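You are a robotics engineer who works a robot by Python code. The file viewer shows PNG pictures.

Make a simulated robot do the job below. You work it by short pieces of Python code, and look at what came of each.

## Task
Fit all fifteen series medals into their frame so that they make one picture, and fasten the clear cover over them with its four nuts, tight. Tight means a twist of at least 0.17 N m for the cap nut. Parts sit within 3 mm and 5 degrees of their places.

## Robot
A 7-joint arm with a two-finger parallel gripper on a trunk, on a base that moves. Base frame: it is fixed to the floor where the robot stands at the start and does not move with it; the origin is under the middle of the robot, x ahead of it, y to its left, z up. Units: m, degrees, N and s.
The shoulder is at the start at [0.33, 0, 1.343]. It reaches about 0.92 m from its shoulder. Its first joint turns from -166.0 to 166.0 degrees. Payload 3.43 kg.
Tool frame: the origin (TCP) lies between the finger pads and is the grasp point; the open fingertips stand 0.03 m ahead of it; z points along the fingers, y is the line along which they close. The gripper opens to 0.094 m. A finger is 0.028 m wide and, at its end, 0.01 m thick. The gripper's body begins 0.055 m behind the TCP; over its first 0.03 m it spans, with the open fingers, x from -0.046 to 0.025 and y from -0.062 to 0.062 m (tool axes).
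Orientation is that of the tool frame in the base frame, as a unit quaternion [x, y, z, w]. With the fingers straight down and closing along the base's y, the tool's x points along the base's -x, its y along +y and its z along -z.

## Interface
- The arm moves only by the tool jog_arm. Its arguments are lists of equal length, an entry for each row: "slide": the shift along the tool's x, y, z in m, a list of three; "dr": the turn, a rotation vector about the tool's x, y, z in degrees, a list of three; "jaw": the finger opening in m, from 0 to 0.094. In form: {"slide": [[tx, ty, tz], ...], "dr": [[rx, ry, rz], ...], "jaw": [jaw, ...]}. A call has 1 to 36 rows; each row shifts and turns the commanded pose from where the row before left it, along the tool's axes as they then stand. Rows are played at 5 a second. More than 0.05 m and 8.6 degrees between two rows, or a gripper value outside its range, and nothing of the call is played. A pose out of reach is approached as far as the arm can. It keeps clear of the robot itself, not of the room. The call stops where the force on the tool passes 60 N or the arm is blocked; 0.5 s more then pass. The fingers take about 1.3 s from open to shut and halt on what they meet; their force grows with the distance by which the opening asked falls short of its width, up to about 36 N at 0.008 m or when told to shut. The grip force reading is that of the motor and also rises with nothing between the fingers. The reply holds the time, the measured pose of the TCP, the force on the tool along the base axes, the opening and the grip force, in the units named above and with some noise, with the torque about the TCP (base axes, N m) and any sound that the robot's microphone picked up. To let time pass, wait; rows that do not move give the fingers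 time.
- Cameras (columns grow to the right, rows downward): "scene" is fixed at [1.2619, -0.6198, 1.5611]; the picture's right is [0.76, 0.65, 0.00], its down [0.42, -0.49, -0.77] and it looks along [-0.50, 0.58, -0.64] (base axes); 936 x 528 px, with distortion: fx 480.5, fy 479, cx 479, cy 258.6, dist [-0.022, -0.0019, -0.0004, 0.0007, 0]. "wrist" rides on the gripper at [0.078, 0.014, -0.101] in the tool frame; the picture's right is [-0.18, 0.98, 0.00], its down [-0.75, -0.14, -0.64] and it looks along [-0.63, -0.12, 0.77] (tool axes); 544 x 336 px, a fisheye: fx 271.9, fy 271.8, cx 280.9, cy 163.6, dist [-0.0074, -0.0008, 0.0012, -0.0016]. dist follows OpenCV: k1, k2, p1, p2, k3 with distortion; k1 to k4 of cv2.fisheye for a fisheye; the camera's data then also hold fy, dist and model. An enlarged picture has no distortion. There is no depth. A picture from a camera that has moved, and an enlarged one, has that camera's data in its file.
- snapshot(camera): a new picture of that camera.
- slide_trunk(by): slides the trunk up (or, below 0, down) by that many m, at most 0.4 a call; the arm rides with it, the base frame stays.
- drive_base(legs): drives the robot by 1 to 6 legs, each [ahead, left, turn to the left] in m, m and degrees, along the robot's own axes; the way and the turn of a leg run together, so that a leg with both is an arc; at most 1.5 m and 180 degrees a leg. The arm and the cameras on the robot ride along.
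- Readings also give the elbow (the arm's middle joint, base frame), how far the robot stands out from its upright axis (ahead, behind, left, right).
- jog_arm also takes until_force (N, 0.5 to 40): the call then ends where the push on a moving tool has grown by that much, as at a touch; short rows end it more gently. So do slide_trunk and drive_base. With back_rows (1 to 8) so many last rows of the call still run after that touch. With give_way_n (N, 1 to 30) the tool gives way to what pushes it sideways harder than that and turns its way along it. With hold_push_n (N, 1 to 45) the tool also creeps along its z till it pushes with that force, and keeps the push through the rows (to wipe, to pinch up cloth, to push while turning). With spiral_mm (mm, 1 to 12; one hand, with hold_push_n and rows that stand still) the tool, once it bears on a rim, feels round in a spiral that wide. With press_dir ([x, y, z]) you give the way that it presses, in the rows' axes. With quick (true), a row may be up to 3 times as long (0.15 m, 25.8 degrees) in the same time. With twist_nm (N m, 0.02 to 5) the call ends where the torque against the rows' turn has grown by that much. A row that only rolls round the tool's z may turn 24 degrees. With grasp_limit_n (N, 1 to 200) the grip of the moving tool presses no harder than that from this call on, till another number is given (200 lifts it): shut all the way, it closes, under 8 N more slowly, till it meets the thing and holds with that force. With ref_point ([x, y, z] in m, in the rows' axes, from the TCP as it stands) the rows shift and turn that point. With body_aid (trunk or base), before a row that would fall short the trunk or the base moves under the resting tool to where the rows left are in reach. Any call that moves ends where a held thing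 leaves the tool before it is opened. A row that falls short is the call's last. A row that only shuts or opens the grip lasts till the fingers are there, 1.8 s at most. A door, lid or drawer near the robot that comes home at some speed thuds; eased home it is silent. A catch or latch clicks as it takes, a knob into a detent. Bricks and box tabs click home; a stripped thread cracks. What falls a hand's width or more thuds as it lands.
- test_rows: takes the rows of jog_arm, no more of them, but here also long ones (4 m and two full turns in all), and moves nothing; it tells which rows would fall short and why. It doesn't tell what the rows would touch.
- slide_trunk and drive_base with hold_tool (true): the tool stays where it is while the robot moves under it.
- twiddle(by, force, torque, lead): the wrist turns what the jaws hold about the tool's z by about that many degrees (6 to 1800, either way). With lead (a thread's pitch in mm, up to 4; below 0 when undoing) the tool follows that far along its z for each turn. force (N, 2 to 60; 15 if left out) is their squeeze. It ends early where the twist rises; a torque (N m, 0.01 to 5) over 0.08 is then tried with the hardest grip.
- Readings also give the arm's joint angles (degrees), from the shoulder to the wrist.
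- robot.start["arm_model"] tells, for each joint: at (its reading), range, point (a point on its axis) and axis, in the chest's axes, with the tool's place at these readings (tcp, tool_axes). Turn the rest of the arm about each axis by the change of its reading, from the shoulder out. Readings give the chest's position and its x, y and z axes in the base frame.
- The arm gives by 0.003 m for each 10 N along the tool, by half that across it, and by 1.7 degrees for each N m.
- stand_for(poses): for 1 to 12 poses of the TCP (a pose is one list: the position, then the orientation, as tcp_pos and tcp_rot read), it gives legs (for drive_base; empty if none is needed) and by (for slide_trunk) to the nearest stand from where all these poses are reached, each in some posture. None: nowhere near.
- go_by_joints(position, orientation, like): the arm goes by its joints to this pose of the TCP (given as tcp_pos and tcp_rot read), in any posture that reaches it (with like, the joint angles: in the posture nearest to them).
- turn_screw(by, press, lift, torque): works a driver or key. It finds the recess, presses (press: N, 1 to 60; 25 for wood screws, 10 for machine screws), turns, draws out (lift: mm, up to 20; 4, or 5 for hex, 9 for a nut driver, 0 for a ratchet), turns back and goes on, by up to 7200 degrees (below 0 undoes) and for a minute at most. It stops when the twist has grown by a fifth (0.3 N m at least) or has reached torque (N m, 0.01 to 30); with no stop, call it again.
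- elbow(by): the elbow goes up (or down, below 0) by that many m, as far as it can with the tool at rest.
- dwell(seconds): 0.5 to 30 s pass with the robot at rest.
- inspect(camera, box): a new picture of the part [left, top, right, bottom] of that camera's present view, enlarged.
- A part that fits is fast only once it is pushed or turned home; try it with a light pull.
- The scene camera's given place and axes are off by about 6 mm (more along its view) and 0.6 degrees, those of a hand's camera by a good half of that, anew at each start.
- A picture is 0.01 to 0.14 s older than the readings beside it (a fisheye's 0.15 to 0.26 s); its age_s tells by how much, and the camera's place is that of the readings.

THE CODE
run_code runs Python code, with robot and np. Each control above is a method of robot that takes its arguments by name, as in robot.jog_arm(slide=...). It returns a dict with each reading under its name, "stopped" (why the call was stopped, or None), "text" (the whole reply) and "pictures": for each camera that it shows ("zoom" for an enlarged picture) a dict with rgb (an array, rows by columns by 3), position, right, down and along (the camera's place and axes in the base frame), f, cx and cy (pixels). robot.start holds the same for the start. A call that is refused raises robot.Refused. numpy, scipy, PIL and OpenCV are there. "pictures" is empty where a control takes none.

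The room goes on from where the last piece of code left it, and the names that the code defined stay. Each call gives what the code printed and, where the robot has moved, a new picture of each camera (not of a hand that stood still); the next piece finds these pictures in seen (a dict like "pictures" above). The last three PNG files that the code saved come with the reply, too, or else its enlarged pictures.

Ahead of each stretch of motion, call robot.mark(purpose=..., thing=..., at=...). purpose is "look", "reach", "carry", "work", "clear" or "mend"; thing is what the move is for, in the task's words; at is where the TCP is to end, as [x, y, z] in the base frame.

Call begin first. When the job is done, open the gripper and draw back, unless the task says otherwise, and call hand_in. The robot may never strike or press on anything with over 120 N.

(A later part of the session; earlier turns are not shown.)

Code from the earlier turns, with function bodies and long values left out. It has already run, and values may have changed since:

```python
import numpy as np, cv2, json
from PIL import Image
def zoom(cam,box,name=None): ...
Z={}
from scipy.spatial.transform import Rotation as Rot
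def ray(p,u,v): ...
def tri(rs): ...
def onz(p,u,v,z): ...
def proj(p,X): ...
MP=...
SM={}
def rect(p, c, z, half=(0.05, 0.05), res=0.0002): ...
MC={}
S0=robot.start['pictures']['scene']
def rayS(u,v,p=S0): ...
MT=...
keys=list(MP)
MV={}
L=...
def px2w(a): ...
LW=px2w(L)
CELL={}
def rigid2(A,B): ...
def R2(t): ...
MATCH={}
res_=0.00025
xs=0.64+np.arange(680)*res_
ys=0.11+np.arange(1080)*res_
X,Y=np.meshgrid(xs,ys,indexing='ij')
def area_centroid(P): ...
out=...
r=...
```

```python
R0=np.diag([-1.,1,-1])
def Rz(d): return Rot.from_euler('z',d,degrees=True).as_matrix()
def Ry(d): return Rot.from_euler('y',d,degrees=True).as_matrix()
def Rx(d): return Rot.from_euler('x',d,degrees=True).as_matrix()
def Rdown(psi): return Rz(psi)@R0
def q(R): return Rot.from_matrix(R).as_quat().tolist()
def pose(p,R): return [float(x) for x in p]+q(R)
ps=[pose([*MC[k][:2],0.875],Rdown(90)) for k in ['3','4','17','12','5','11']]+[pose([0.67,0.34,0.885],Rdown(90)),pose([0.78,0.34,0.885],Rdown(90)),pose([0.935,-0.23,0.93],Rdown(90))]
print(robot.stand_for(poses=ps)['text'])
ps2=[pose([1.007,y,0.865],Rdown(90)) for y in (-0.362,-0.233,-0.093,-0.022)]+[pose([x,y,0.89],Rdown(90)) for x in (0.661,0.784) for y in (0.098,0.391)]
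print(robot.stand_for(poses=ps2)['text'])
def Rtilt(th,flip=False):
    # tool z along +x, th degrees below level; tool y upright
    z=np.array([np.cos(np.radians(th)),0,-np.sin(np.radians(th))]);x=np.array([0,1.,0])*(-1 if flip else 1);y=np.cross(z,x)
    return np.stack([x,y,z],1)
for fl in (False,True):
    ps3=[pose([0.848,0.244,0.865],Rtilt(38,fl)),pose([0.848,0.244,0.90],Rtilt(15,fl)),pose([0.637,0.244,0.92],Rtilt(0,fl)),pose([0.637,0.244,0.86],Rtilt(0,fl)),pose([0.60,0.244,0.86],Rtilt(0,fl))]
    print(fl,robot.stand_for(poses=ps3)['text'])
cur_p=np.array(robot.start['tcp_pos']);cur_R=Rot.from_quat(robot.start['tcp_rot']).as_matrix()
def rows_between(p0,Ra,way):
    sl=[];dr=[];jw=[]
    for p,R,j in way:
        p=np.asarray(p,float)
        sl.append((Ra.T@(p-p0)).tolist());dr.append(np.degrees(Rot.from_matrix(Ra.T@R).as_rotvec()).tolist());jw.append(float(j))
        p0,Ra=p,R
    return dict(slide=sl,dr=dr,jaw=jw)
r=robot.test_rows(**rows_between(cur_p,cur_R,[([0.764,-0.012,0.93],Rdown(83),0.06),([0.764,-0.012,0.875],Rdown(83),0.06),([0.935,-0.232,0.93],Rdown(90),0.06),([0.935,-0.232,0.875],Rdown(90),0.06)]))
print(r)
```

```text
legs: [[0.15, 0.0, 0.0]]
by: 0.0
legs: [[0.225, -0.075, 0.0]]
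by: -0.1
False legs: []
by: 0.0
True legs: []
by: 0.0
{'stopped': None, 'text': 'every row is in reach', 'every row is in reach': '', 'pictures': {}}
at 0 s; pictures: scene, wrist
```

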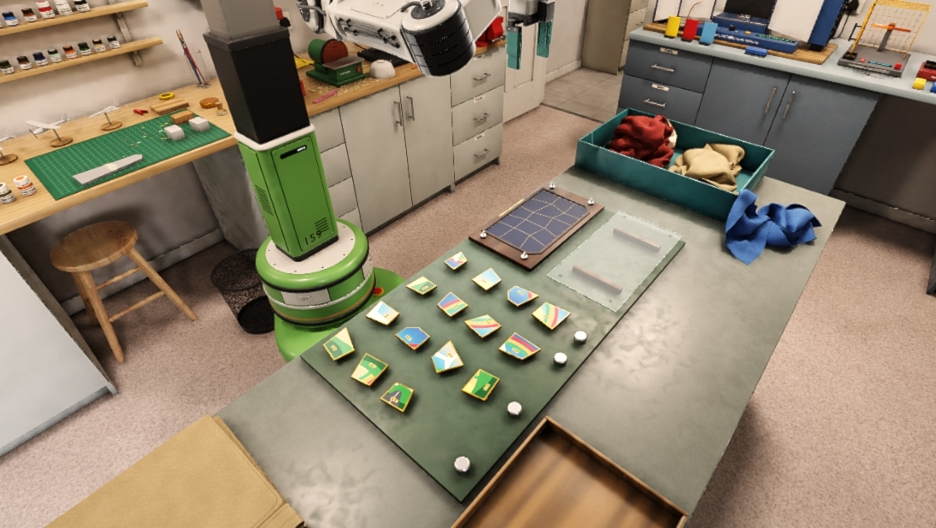

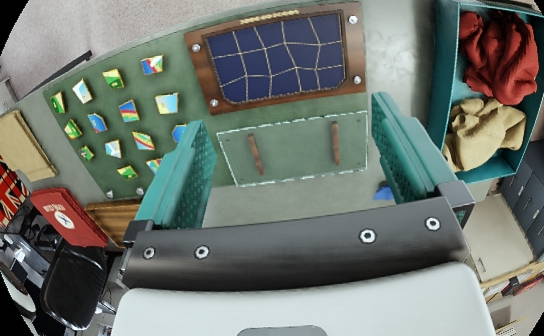

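```python
LOG=[]
class St: pass
S=St();S.p=cur_p.copy();S.R=cur_R.copy();S.jaw=0.094
def upd(r,show=True):
    S.r=r;S.mp=np.array(r['tcp_pos']);S.mR=Rot.from_quat(r['tcp_rot']).as_matrix();LOG.append({a:b for a,b in r.items() if a!='pictures'})
    if show:
        e=np.degrees(Rot.from_matrix(S.mR@S.R.T).as_rotvec())
        print('t',r['t'],'stop',r['stopped'],'tcp',S.mp,'err mm',((S.mp-S.p)*1000).round(1),'deg',e.round(2),'F',r['force'],'w',r['gripper_width'],'gf',r['grasp_force'],'q',r.get('joint angles'),'elb',r.get('elbow'),{a:b for a,b in r.items() if 'sound' in a or 'heard' in a})
    return r
def play(way,show=True,**kw):
    r=robot.jog_arm(**rows_between(S.p,S.R,way),**kw)
    S.p=np.array(way[-1][0],float);S.R=way[-1][1];S.jaw=way[-1][2]
    upd(r,show)
    if r['stopped']: print(r['text']);S.p=S.mp.copy();S.R=S.mR.copy()
    return r
def yaw(R): return np.degrees(np.arctan2(-R[0,1],R[1,1]))
def ss(x): x=np.clip(x,0,1);return x*x*(3-2*x)
def trap(x,a=0.22):
    x=np.clip(x,0,1);v=1/(1-a)
    return np.where(x<a,v*x*x/(2*a),np.where(x>1-a,1-v*(1-x)**2/(2*a),v*(x-a/2)))
def ok_rows(way,lim=(0.046,8.3)):
    d=rows_between(S.p,S.R,way)
    return max(np.linalg.norm(d['slide'],axis=1))<=lim[0] and max(np.linalg.norm(d['dr'],axis=1))<=lim[1]
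robot.mark(purpose='reach',thing='15K medal',at=[0.764,-0.012,0.90])
VIEWS=[]
def wz(box=None,name=None,X=None,pad=12):
    # enlarged wrist view round world points X
    if X is not None:
        p=robot.snapshot(camera='wrist')['pictures']['wrist']
        uv=projF(p,X);c=(uv.max(0)+uv.min(0))/2;h=max((uv.max(0)-uv.min(0)).max()/2+pad,45)
        box=[max(c[0]-h,0),max(c[1]-h,0),min(c[0]+h,544),min(c[1]+h,336)]
    p=zoom('wrist',box,name);p['tp']=S.mp.copy();p['tR']=S.mR.copy();p['stand']=len(LOG);return p
def projF(p,X):
    X=np.atleast_2d(X)-p['position'];c=np.stack([X@p['right'],X@p['down'],X@p['along']],1)
    r=np.hypot(c[:,0],c[:,1]);t=np.arctan2(r,c[:,2]);k=p['dist'];td=t*(1+k[0]*t**2+k[1]*t**4+k[2]*t**6+k[3]*t**8)
    return np.stack([p['cx']+p['f']*td*c[:,0]/r,p['cy']+p['fy']*td*c[:,1]/r],1)
S.mp=cur_p.copy();S.mR=cur_R.copy()
def z3(P,z): P=np.asarray(P).reshape(-1,2);return np.concatenate([P,np.full((len(P),1),z)],1)
V0=[wz(X=z3(LW[:,:4],0.851)),wz(X=z3(LW[:,2:],0.851))]
r=robot.slide_trunk(by=-0.15);S.p=S.p+[0,0,-0.15];upd(r);print(r['text'])
V1=[wz(X=z3(LW[:,:4],0.851),name='a.png'),wz(X=z3(LW[:,2:],0.851),name='b.png')]
print([(p['f'],p['cx'],p['cy']) for p in V0+V1])
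```

```text
t 2.4 stop None tcp [0.6433 0.2635 1.0992] err mm [-0.7 -0.7  0.5] deg [0. 0. 0.] F [-0.6, -0.6, -0.7] w 0.0942 gf 0.0 q [14.4, 88.9, -68.0, 130.1, 103.8, -107.4, 117.7] elb [0.7003, -0.057, 1.1961] {}
t: 2.4
tcp_pos: [0.6433, 0.2635, 1.0992]
tcp_rot: [0.0, 1.0, 0.0, -0.001]
force: [-0.6, -0.6, -0.7]
wrist_torque: [0.03, 0.01, 0.02]
gripper_width: 0.0942
grasp_force: 0.0
joint angles: [14.4, 88.9, -68.0, 130.1, 103.8, -107.4, 117.7]
elbow: [0.7003, -0.057, 1.1961]
trunk travel left (down, up): [-0.388, 0.222]
robot x, y, heading: [0.0041, -0.0012, -0.0]
stands out: [0.769, 0.45, 0.326, 0.29]
chest position: [0.3297, -0.0001, 1.1913]
chest axes: [[1.0, 0.0, -0.0002], [0.0, 1.0, -0.0001], [0.0002, 0.0001, 1.0]]
[(992.3, 395.7, 697.6), (1038.1, 185.3, 739.8), (815.6, 412.2, 526.5), (847.5, 182.8, 567.6)]
at 2 s; pictures: scene, wrist, a.png, b.png
```

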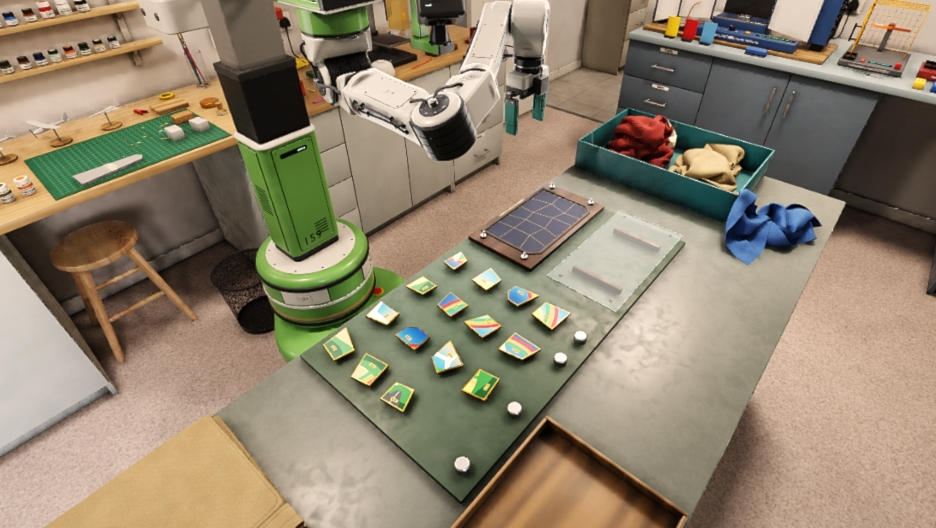

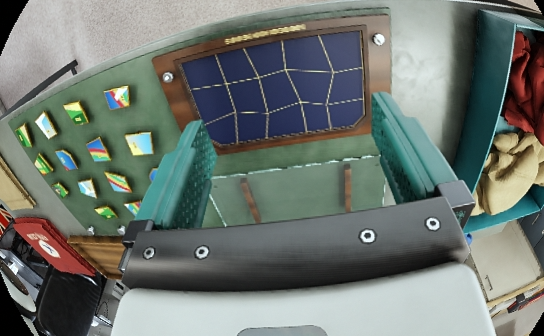

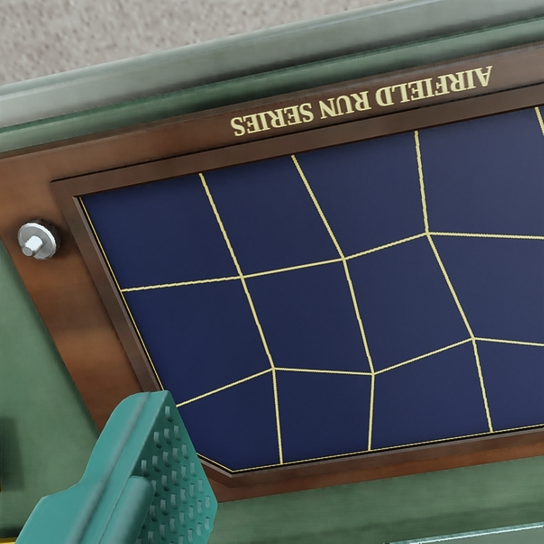

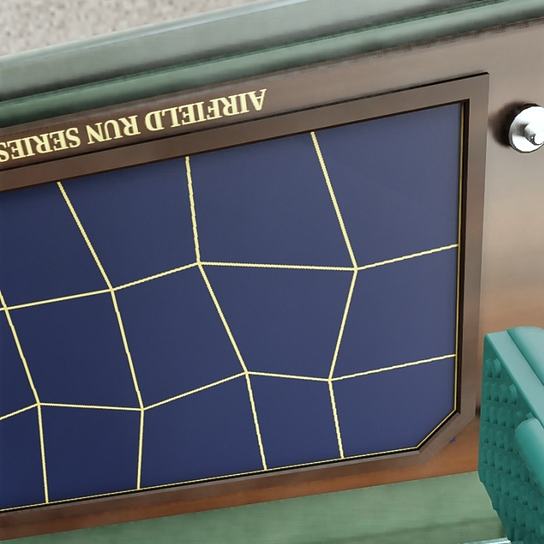

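```python
for p in (V0[0],V1[0]): print({a:b for a,b in p.items() if a not in('rgb','tR')})
for c in [(0,0),(0,2),(0,4),(2,1),(2,3)]:
    V1.append(wz(X=z3(CELL[c],0.851),pad=25))
WM1={k:wz(X=z3(MV[k],0.846)) for k in ['15','3','16','10','9','13']}
WC1=wz(X=z3([(0.86,0.077),(0.86,0.41),(1.03,0.41),(1.03,0.077)],0.854),name='a.png')
Image.fromarray(np.hstack([WM1['15']['rgb'],WM1['3']['rgb']])).save('b.png')
SF=[zoom('scene',[462,200,602,280]),zoom('scene',[490,175,630,255])]
print(WM1['15']['f'])
```

```text
{'position': array([0.5661, 0.2777, 1.349 ]), 'right': array([0.1832, 0.983 , 0.0012]), 'down': array([ 0.7537, -0.1412,  0.6419]), 'along': array([ 0.6311, -0.1167, -0.7668]), 'f': 992.3, 'cx': 395.7, 'cy': 697.6, 'age_s': 0.238, 'tp': array([0.644 , 0.2642, 1.2487]), 'stand': 0}
{'position': array([0.5668, 0.2786, 1.1996]), 'right': array([1.843e-01, 9.829e-01, 4.000e-04]), 'down': array([ 0.753 , -0.1415,  0.6426]), 'along': array([ 0.6316, -0.1181, -0.7662]), 'f': 815.6, 'cx': 412.2, 'cy': 526.5, 'age_s': 0.218, 'tp': array([0.6433, 0.2635, 1.0992]), 'stand': 1}
1135.4
at 2 s; pictures: a.png, b.png
```

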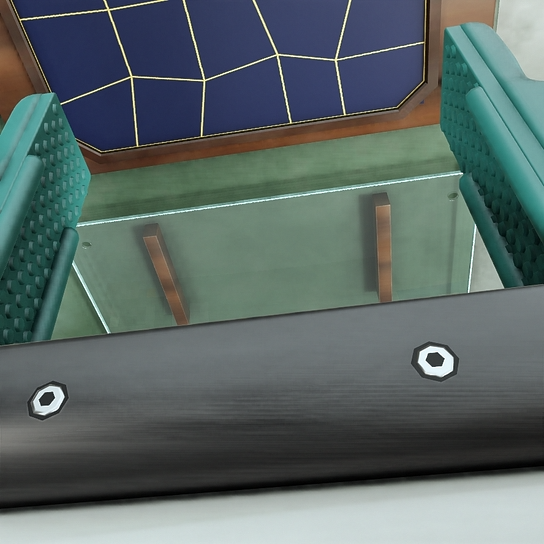

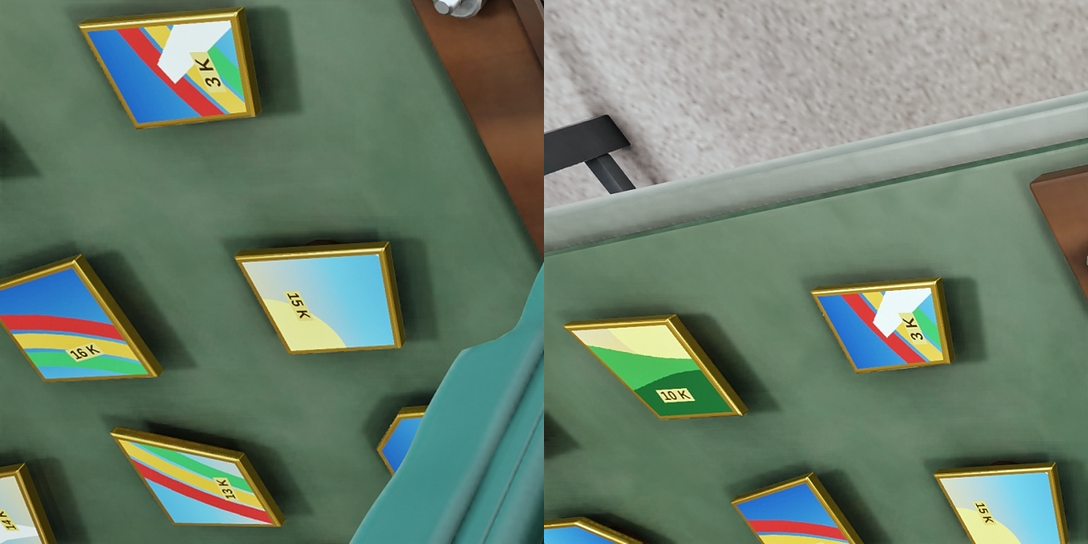

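```python
PAIR={'15':(1,3),'4':(1,3),'9':(0,2),'14':(0,2),'13':(0,2),'16':(1,3),'3':(1,3),'8':(0,2),'10':(0,2),'11':(0,2),'6':(0,3),'17':(0,2),'12':(0,2),'7':(0,2),'5':(0,2)}
def grip_geom(k,P=None,pair=None):
    # grip centre, closing direction (deg), width, wedge angle in the frame's place of the medal
    if P is None: P=CELL[MATCH[k][1]]
    A,g=area_centroid(P);n=len(P);i,j=pair or PAIR[k]
    def nrm(i):
        a,b=P[i],P[(i+1)%n];d=(b-a)/np.linalg.norm(b-a);nn=np.array([d[1],-d[0]]);return nn*np.sign(nn@(a-g))
    ni,nj=nrm(i),nrm(j);al=np.degrees(np.arccos(min(1,-ni@nj)))
    u=ni-nj;u/=np.linalg.norm(u);w=np.array([-u[1],u[0]]);w*=np.sign(w@(ni+nj))   # towards the narrow end
    c=g+w*0.001*np.clip((al-2)*0.8,0,8)
    di=ni@(P[i]-c)/(ni@u);dj=nj@(P[j]-c)/(nj@-u)
    c=c+u*(di-dj)/2
    return c,np.degrees(np.arctan2(u[1],u[0]))%180,di+dj+0.028*np.tan(np.radians(al/2)),al
def near(a,ref,per=360): return a+per*np.round((ref-a)/per)
S.psi=0.0
def travel(p1,psi1,jaw1,up=0.0,ztop=None,jaw_from=0.0,jaw_to=0.8,vmax=0.046):
    # flowing path: rise by 'up' first, arch over at ztop, come down to p1
    p0=S.p.copy();p1=np.array(p1,float);psi0=near(yaw(S.R),S.psi);j0=S.jaw
    tilt0=Rot.from_matrix(Rdown(psi0).T@S.R).as_rotvec()
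    for n in range(3,80):
        n0=0 if up<=0 else 2
        way=[]
        for i in range(1,n+n0+1):
            s=np.clip((i-n0)/n,0,1);h=float(trap(s,min(0.3,2.5/n)))
            p=p0+(p1-p0)*h
            za=p0[2]+up;zt=max(za,p1[2]) if ztop is None else ztop
            if i<=n0: p[2]=p0[2]+up*[0.35,1.0][i-1]
            elif ztop is None: p[2]=za+(p1[2]-za)*h
            else: p[2]=za+(zt-za)*np.sin(min(s/0.3,1)*np.pi/2)+(p1[2]-zt)*ss((s-0.6)/0.4)
            R=Rdown(psi0+(psi1-psi0)*h)@Rot.from_rotvec(tilt0*(1-h)).as_matrix()
            way.append((p,R,j0+(jaw1-j0)*float(ss((s-jaw_from)/(jaw_to-jaw_from)))))
        if ok_rows(way,(vmax,8.3)): break
    return way
def test(way):
    return robot.test_rows(**rows_between(S.p,S.R,way))['text']
def pick_pose(k,psi_ref):
    e,c,s,th,t=MATCH[k];gc,d,w,al=grip_geom(k)
    return R2(th).T@(gc-t),near(d-90-np.degrees(th),psi_ref,180),w
xy,psi,w=pick_pose('15',84);print(xy,psi,w)
way=travel([*xy,0.902],psi,w+0.016);print(len(way),test(way))
r=play(way);S.psi=psi
H15=wz(X=z3(MV['15'],0.847),name='a.png',pad=15)
print({a:b for a,b in H15.items() if a not in('rgb','tR')})
```

```text
[ 0.76424627 -0.01162326] 83.77876552044214 0.046554146837414254
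13 every row is in reach
t 5.5 stop None tcp [ 0.7624 -0.0109  0.9002] err mm [-1.8  0.7 -1.8] deg [-0.01 -0.16  0.06] F [0.1, 0.4, 0.2] w 0.0623 gf 0.0 q [57.5, 80.0, -99.6, 126.9, 76.2, -88.4, -13.4] elb [0.555, -0.2866, 1.1206] {}
{'position': array([ 0.7398, -0.0876,  1.002 ]), 'right': array([-0.9571,  0.2896, -0.0011]), 'down': array([0.2215, 0.7346, 0.6413]), 'along': array([ 0.1865,  0.6136, -0.7673]), 'f': 1155.2, 'cx': 295.5, 'cy': 571.7, 'age_s': 0.24, 'tp': array([ 0.7624, -0.0109,  0.9002]), 'stand': 2}
at 6 s; pictures: scene, wrist, a.png
```

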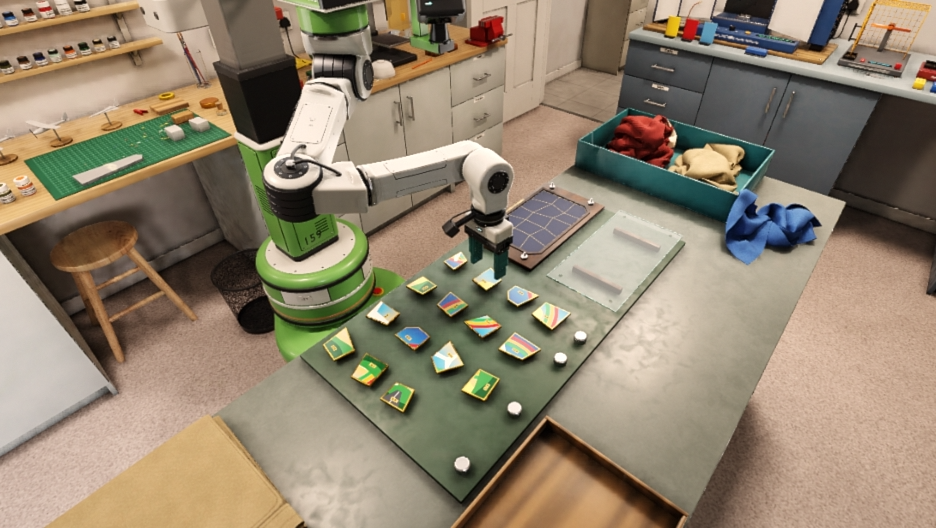

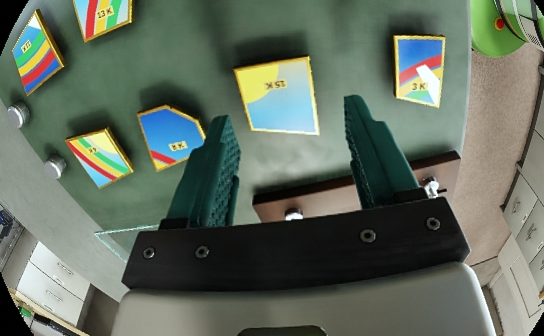

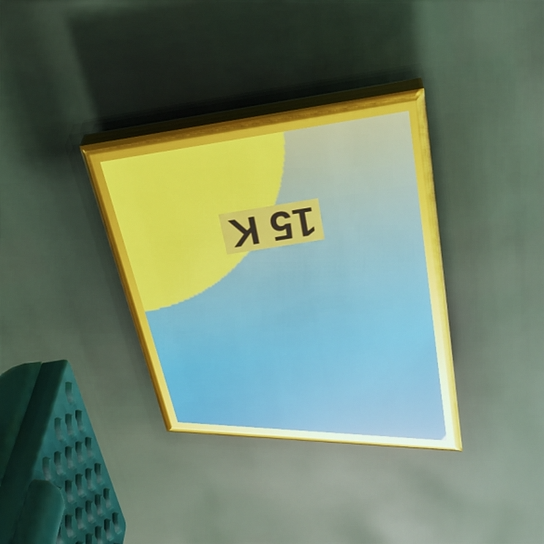

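```python
WM2={k:wz(X=z3(MV[k],0.847),pad=14) for k in ['15','3','8','13','4','11']}
FL2=wz(box=[180,95,270,185]);FR2=wz(box=[310,75,400,165])
a=wz(box=[222,45,312,135])
Image.fromarray(cv2.resize(np.hstack([FL2['rgb'],FR2['rgb']]),None,fx=1.5,fy=1.5,interpolation=cv2.INTER_CUBIC)).point(lambda x:min(255,int(255*(x/255)**0.6))).save('a.png')
Image.fromarray(np.hstack([a['rgb'],WM2['3']['rgb'],WM2['8']['rgb']])).save('b.png')
print(FL2['f'],FR2['f'])
B2=wz(box=[440,0,544,110],name='c.png')
```

```text
1515.9 1425.7
at 6 s; pictures: a.png, b.png, c.png
```

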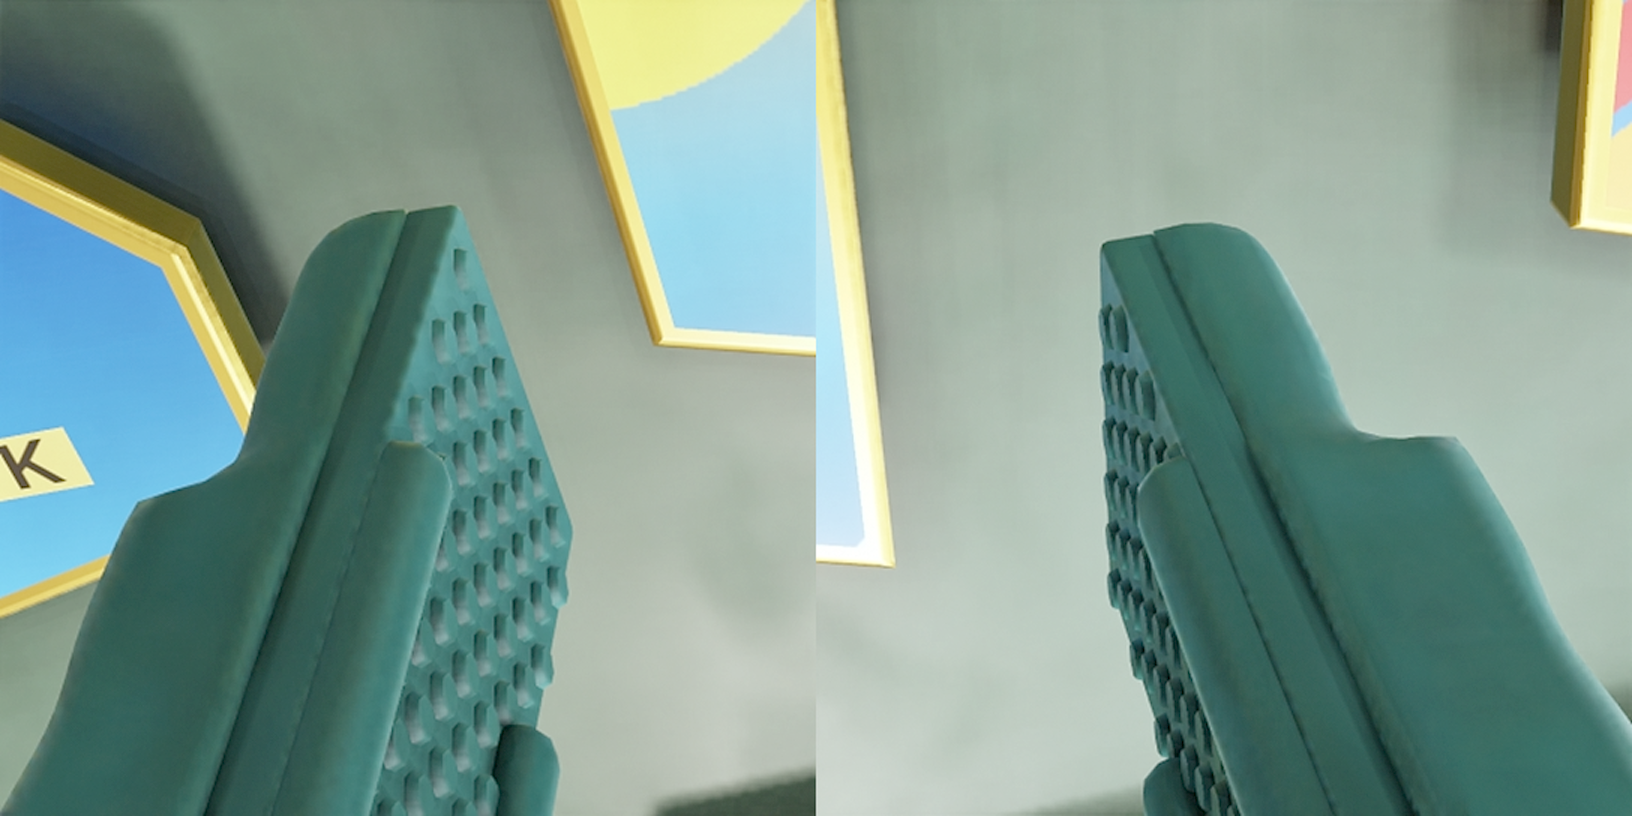

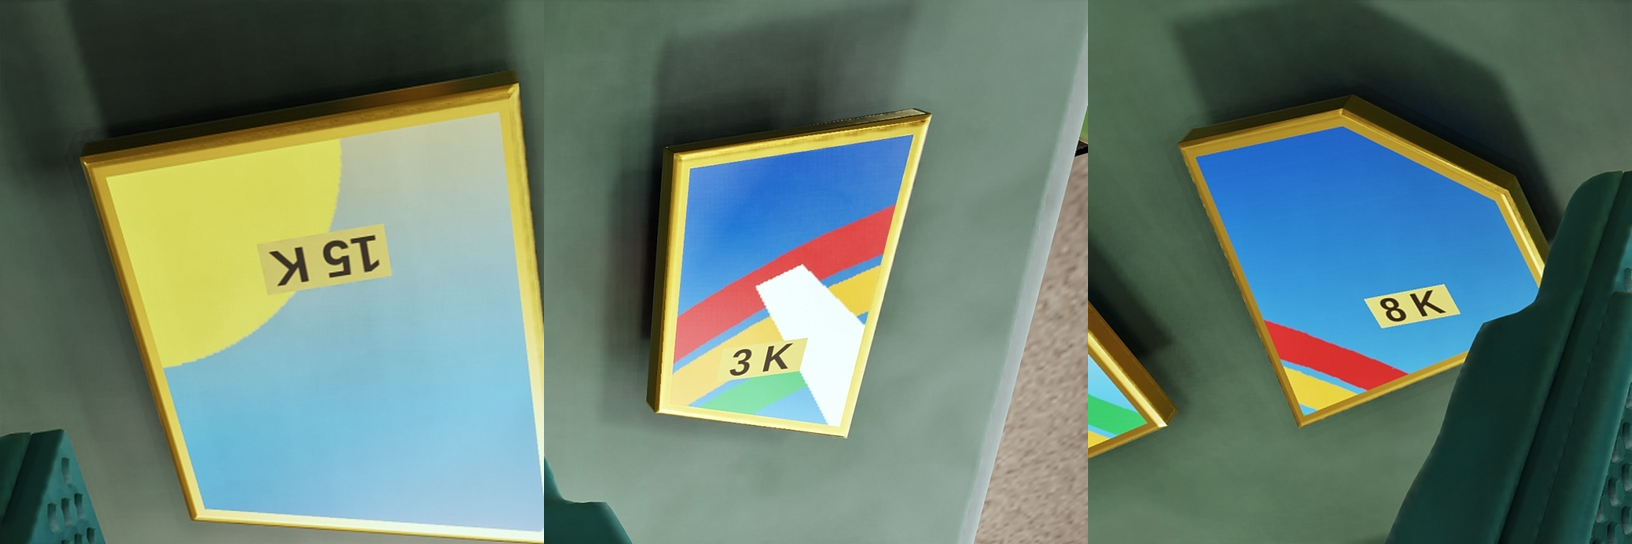

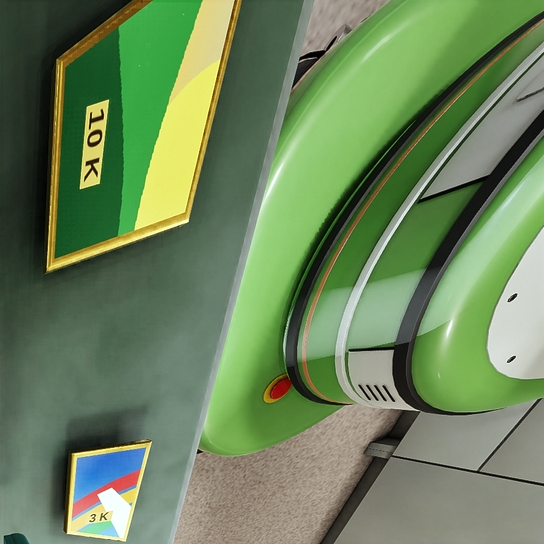

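```python
from scipy import ndimage as ndi
def T4(p,R): T=np.eye(4);T[:3,:3]=R;T[:3,3]=p;return T
def v2T(v): return T4(v[:3],Rot.from_rotvec(v[3:]).as_matrix())
def T2v(T): return np.r_[T[:3,3],Rot.from_matrix(T[:3,:3]).as_rotvec()]
def camT(p): return T4(p['position'],Rot.from_matrix(np.stack([p['right'],p['down'],p['along']],1)).as_matrix())
inv=np.linalg.inv
def app(T,X): return np.asarray(X)@T[:3,:3].T+T[:3,3]
def prj(p,C,X):
    c=(np.asarray(X)-C[:3,3])@C[:3,:3]
    return np.stack([p['cx']+p['f']*c[...,0]/c[...,2],p['cy']+p['f']*c[...,1]/c[...,2]],-1)
def inset(P,d):
    n=len(P);g=P.mean(0);E=np.roll(P,-1,0)-P;N=np.stack([E[:,1],-E[:,0]],1);N/=np.linalg.norm(N,axis=1)[:,None];N*=np.sign(((P-g)*N).sum(1))[:,None]
    Np=np.roll(N,1,0);return P-d*(N+Np)/(1+(N*Np).sum(1))[:,None]
def hidden(C,Tt,X,w,extra=()):
    o=app(inv(Tt),C[:3,3]);D=app(inv(Tt),X)-o;h=np.zeros(X.shape[:-1],bool)
    B=[((-0.05,-0.07,-0.07),(0.018,0.07,-0.052))]+list(extra)
    for s in(1,-1):
        for (z0,z1,a,b) in((0.0,0.0312,-0.0003,0.0115),(-0.06,0.006,-0.0015,0.0175)):
            ys=sorted([s*(w/2+a),s*(w/2+b)]);B.append(((-0.0155,ys[0],z0),(0.0155,ys[1],z1)))
    for lo,hi in B:
        t0=(np.array(lo)-o)/D;t1=(np.array(hi)-o)/D
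        tn=np.minimum(t0,t1).max(-1);tf=np.maximum(t0,t1).min(-1);h|=(tn<tf)&(tn<1)&(tf>0)
    return h
def strip(p,C,A,B,N,wid,Tt=None,m=0.003,step=0.00005,hide=None):
    Ln=np.linalg.norm(B-A);ns=max(int((Ln-2*m)/0.0005),6);s=np.linspace(m/Ln,1-m/Ln,ns);d=np.arange(-round(wid/step),round(wid/step)+1)*step
    X=A+s[:,None,None]*(B-A)+d[None,:,None]*N
    uv=prj(p,C,X).astype(np.float32);H,W=p['rgb'].shape[:2]
    if 'fl' not in p: p['fl']=cv2.GaussianBlur(p['rgb'].astype(np.float32),(0,0),0.7)
    im=cv2.remap(p['fl'],uv[...,0],uv[...,1],cv2.INTER_CUBIC)
    ok=(uv[...,0]>2)&(uv[...,0]<W-3)&(uv[...,1]>2)&(uv[...,1]<H-3)
    if Tt is not None: ok&=~hidden(C,Tt,X,p['w'])
    if hide is not None: ok&=~hide(C,X)
    return s,d,X,im,ok
def hough(G,ok,d,maxsl=0.0015):
    ns,nd=G.shape;st=d[1]-d[0];t=np.linspace(-1,1,ns);best=np.full(nd,-1.);bs=np.zeros(nd)
    Gm=np.where(ok,G,np.nan)
    for sl in np.arange(-round(maxsl/st),round(maxsl/st)+1):
        idx=np.arange(nd)[None,:]+np.round(sl*t).astype(int)[:,None];v=(idx>=0)&(idx<nd)
        A=np.where(v,Gm[np.arange(ns)[:,None],np.clip(idx,0,nd-1)],np.nan);cnt=np.isfinite(A).sum(0)
        sc=np.where(cnt>=max(8,0.25*ns),(np.nansum(np.sqrt(np.maximum(A,0)),0)/np.maximum(cnt,1))**2,-1)
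        u=sc>best;best[u]=sc[u];bs[u]=sl
    return best,bs
def refine(p,C,G,ok,s,d,A,B,N,i0,sl,hw=5,thr=0.25):
    ns,nd=G.shape;t=np.linspace(-1,1,ns);pts=[]
    for a in range(ns):
        c=int(round(i0+sl*t[a]));lo,hi=c-hw,c+hw+1
        if lo<0 or hi>nd or not ok[a,lo:hi].all(): continue
        g=G[a,lo:hi];j=g.argmax()
        if j==0 or j==len(g)-1: continue
        wv=np.maximum(g-0.7*g[j],0);pts.append((s[a],(wv*d[lo:hi]).sum()/max(wv.sum(),1e-9),g[j]))
    if len(pts)<8: return None
    pts=np.array(pts);pts=pts[pts[:,2]>thr*np.median(pts[:,2])];wv=np.ones(len(pts))
    for _ in range(6):
        co=np.polyfit(pts[:,0],pts[:,1],1,w=np.sqrt(wv));e=pts[:,1]-np.polyval(co,pts[:,0]);wv=1/(1+(e/0.00006)**2)**2
    g=abs(e)<0.00012
    if g.sum()<8 or g.mean()<0.5: return None
    m,sd=pts[g,0].mean(),pts[g,0].std();se=np.array([m-1.4*sd,m+1.4*sd])
    X=A+se[:,None]*(B-A)+np.polyval(co,se)[:,None]*N;c=(X-C[:3,3])@C[:3,:3]
    return c/np.linalg.norm(c,axis=1)[:,None]
def find_ridge(p,C,A,B,wid,Tt=None,hide=None):
    N=np.cross(B-A,[0,0,1]);N/=np.linalg.norm(N)
    s,d,X,im,ok=strip(p,C,A,B,N,wid+0.0015,Tt,m=0.004,hide=hide)
    g=ndi.gaussian_filter1d(im[...,0]+im[...,1]-im[...,2],4,axis=1)
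    G=np.zeros_like(g);k=22;G[:,k:-k]=g[:,k:-k]-np.maximum(g[:,:-2*k],g[:,2*k:])
    ok2=ok.copy();ok2[:,k:-k]&=ok[:,:-2*k]&ok[:,2*k:]
    b,bs=hough(G,ok2,d,min(0.0015,wid));i=b.argmax()
    if b[i]<15: return None
    return refine(p,C,G,ok2,s,d,A,B,N,i,bs[i],hw=8)
def find_inner(p,C,A,B,N,wid,Tt=None,first=True,dbg=False):
    # N points out of the medal; the innermost long straight edge is the picture's edge
    s,d,X,im,ok=strip(p,C,A,B,N,wid+0.0004,Tt)
    G=np.linalg.norm(ndi.gaussian_filter1d(im,1.5,axis=1,order=1),axis=2)
    b,bs=hough(G,ok,d,min(0.0012,wid))
    if b.max()<0.6: return None
    pk=[i for i in range(3,len(d)-3) if b[i]==b[max(0,i-8):i+9].max() and b[i]>max(0.22*b.max(),0.8)]
    if dbg: print([(round(d[i]*1000,2),round(b[i],1)) for i in pk])
    if not pk: return None
    i=pk[0] if first else max(pk,key=lambda i:b[i]*np.exp(-(d[i]/wid)**2))
    return refine(p,C,G,ok,s,d,A,B,N,i,bs[i])
def edges3(P,T):
    g=P.mean(0);out=[]
    for i in range(len(P)):
        a,b=P[i],P[(i+1)%len(P)];n=np.array([(b-a)[1],-(b-a)[0]]);n*=np.sign(n@(a-g))/np.linalg.norm(n)
        out.append((app(T,np.r_[a,0]),app(T,np.r_[b,0]),T[:3,:3]@np.r_[n,0]))
    return out
SEG=[((r,c),(r+1,c)) for r in range(3) for c in range(1,5)]+[((r,c),(r,c+1)) for r in (1,2) for c in range(5)]
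def draw(p,obs,C=None,polys=(),col=(255,0,255)):
    im=p['rgb'].copy()
    for o in obs:
        uv=np.stack([p['cx']+p['f']*o[:,0]/o[:,2],p['cy']+p['f']*o[:,1]/o[:,2]],1)
        cv2.line(im,*[tuple(np.round(x*16).astype(int)) for x in uv],(255,0,0),1,cv2.LINE_AA,4)
    for X in polys: cv2.polylines(im,[np.round(prj(p,C,X)*16).astype(np.int32)],True,col,1,cv2.LINE_AA,4)
    return im
def medT0(k,z=0.847):
    e,c,s,th,t=MATCH[k];return inv(T4(np.r_[t,-z],Rz(np.degrees(th))))
ims=[];OB=[]
for st,views,w in [(0,V0,0.0942),(1,V1,0.0942),('s',SF,0)]:
    for p in views:
        p['w']=w;C=camT(p);Tt=None if st=='s' else T4(p['tp'],p['tR']);ob=[]
        for a,b in SEG:
            o=find_ridge(p,C,np.r_[LW[a],0.8508],np.r_[LW[b],0.8508],0.005,Tt)
            if o is not None: ob.append(o);OB.append((st,('L',a,b),o,p['f']))
        print(st,len(ob));ims.append(cv2.resize(draw(p,ob),(544,544)))
Image.fromarray(np.hstack([ims[2],ims[3],ims[-1]])).save('a.png')
ims=[]
for k,p in WM2.items():
    p['w']=0.0623;C=camT(p);Tt=T4(p['tp'],p['tR']);P=inset(CELL[MATCH[k][1]],0.0027);ob=[];print(k)
    for i,(A,B,N) in enumerate(edges3(P,medT0(k))):
        o=find_inner(p,C,A,B,N,0.005,Tt,dbg=True)
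        if o is not None: ob.append(o)
    ims.append(draw(p,ob,C,[app(medT0(k),z3(P,0))]))
Image.fromarray(np.vstack([np.hstack(ims[:3]),np.hstack(ims[3:])])).save('b.png')
```

```text
0 20
0 21
1 17
1 20
1 7
1 11
1 5
1 10
1 10
s 22
s 22
15
[(np.float64(2.4), np.float64(10.2)), (np.float64(3.55), np.float64(14.4)), (np.float64(4.9), np.float64(13.9))]
[(np.float64(0.4), np.float64(11.3)), (np.float64(2.65), np.float64(22.3))]
[(np.float64(-2.35), np.float64(10.4)), (np.float64(-0.8), np.float64(18.4))]
[(np.float64(0.1), np.float64(11.6)), (np.float64(1.3), np.float64(18.6))]
3
[(np.float64(-1.8), np.float64(10.9)), (np.float64(-0.95), np.float64(6.6)), (np.float64(0.0), np.float64(25.7))]
[(np.float64(-0.15), np.float64(14.2)), (np.float64(0.8), np.float64(6.8)), (np.float64(1.95), np.float64(22.6)), (np.float64(4.05), np.float64(8.3))]
[(np.float64(3.25), np.float64(26.4)), (np.float64(4.15), np.float64(7.2))]
[(np.float64(0.35), np.float64(11.7)), (np.float64(1.25), np.float64(6.8)), (np.float64(2.2), np.float64(25.5))]
8
[(np.float64(-2.65), np.float64(15.6))]
[(np.float64(0.0), np.float64(15.5)), (np.float64(1.8), np.float64(7.4))]
[(np.float64(3.45), np.float64(21.1))]
[(np.float64(2.35), np.float64(18.3)), (np.float64(5.1), np.float64(17.3))]
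13
[(np.float64(-1.8), np.float64(13.2)), (np.float64(0.45), np.float64(11.8))]
[(np.float64(-0.5), np.float64(13.9)), (np.float64(1.0), np.float64(12.9))]
[(np.float64(2.15), np.float64(17.9)), (np.float64(3.3), np.float64(10.8)), (np.float64(3.85), np.float64(14.2))]
[(np.float64(-0.05), np.float64(13.0)), (np.float64(1.35), np.float64(6.9)), (np.float64(2.7), np.float64(21.8)), (np.float64(4.95), np.float64(6.5))]
4
[(np.float64(3.35), np.float64(18.5))]
[(np.float64(1.3), np.float64(17.3)), (np.float64(2.7), np.float64(11.8)), (np.float64(3.6), np.float64(7.6)), (np.float64(4.3), np.float64(15.6))]
[(np.float64(-2.85), np.float64(14.0)), (np.float64(-2.0), np.float64(6.7)), (np.float64(-0.95), np.float64(8.8))]
[(np.float64(-1.3), np.float64(14.3)), (np.float64(0.2), np.float64(3.9))]
11
[(np.float64(2.2), np.float64(13.1)), (np.float64(3.6), np.float64(21.4))]
[(np.float64(1.7), np.float64(5.0)), (np.float64(2.85), np.float64(4.3)), (np.float64(3.6), np.float64(5.3)), (np.float64(4.8), np.float64(9.6))]
[(np.float64(-1.25), np.float64(7.6)), (np.float64(0.15), np.float64(4.4)), (np.float64(1.05), np.float64(8.4))]
[(np.float64(-1.25), np.float64(4.1))]
at 6 s; pictures: a.png, b.png
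```

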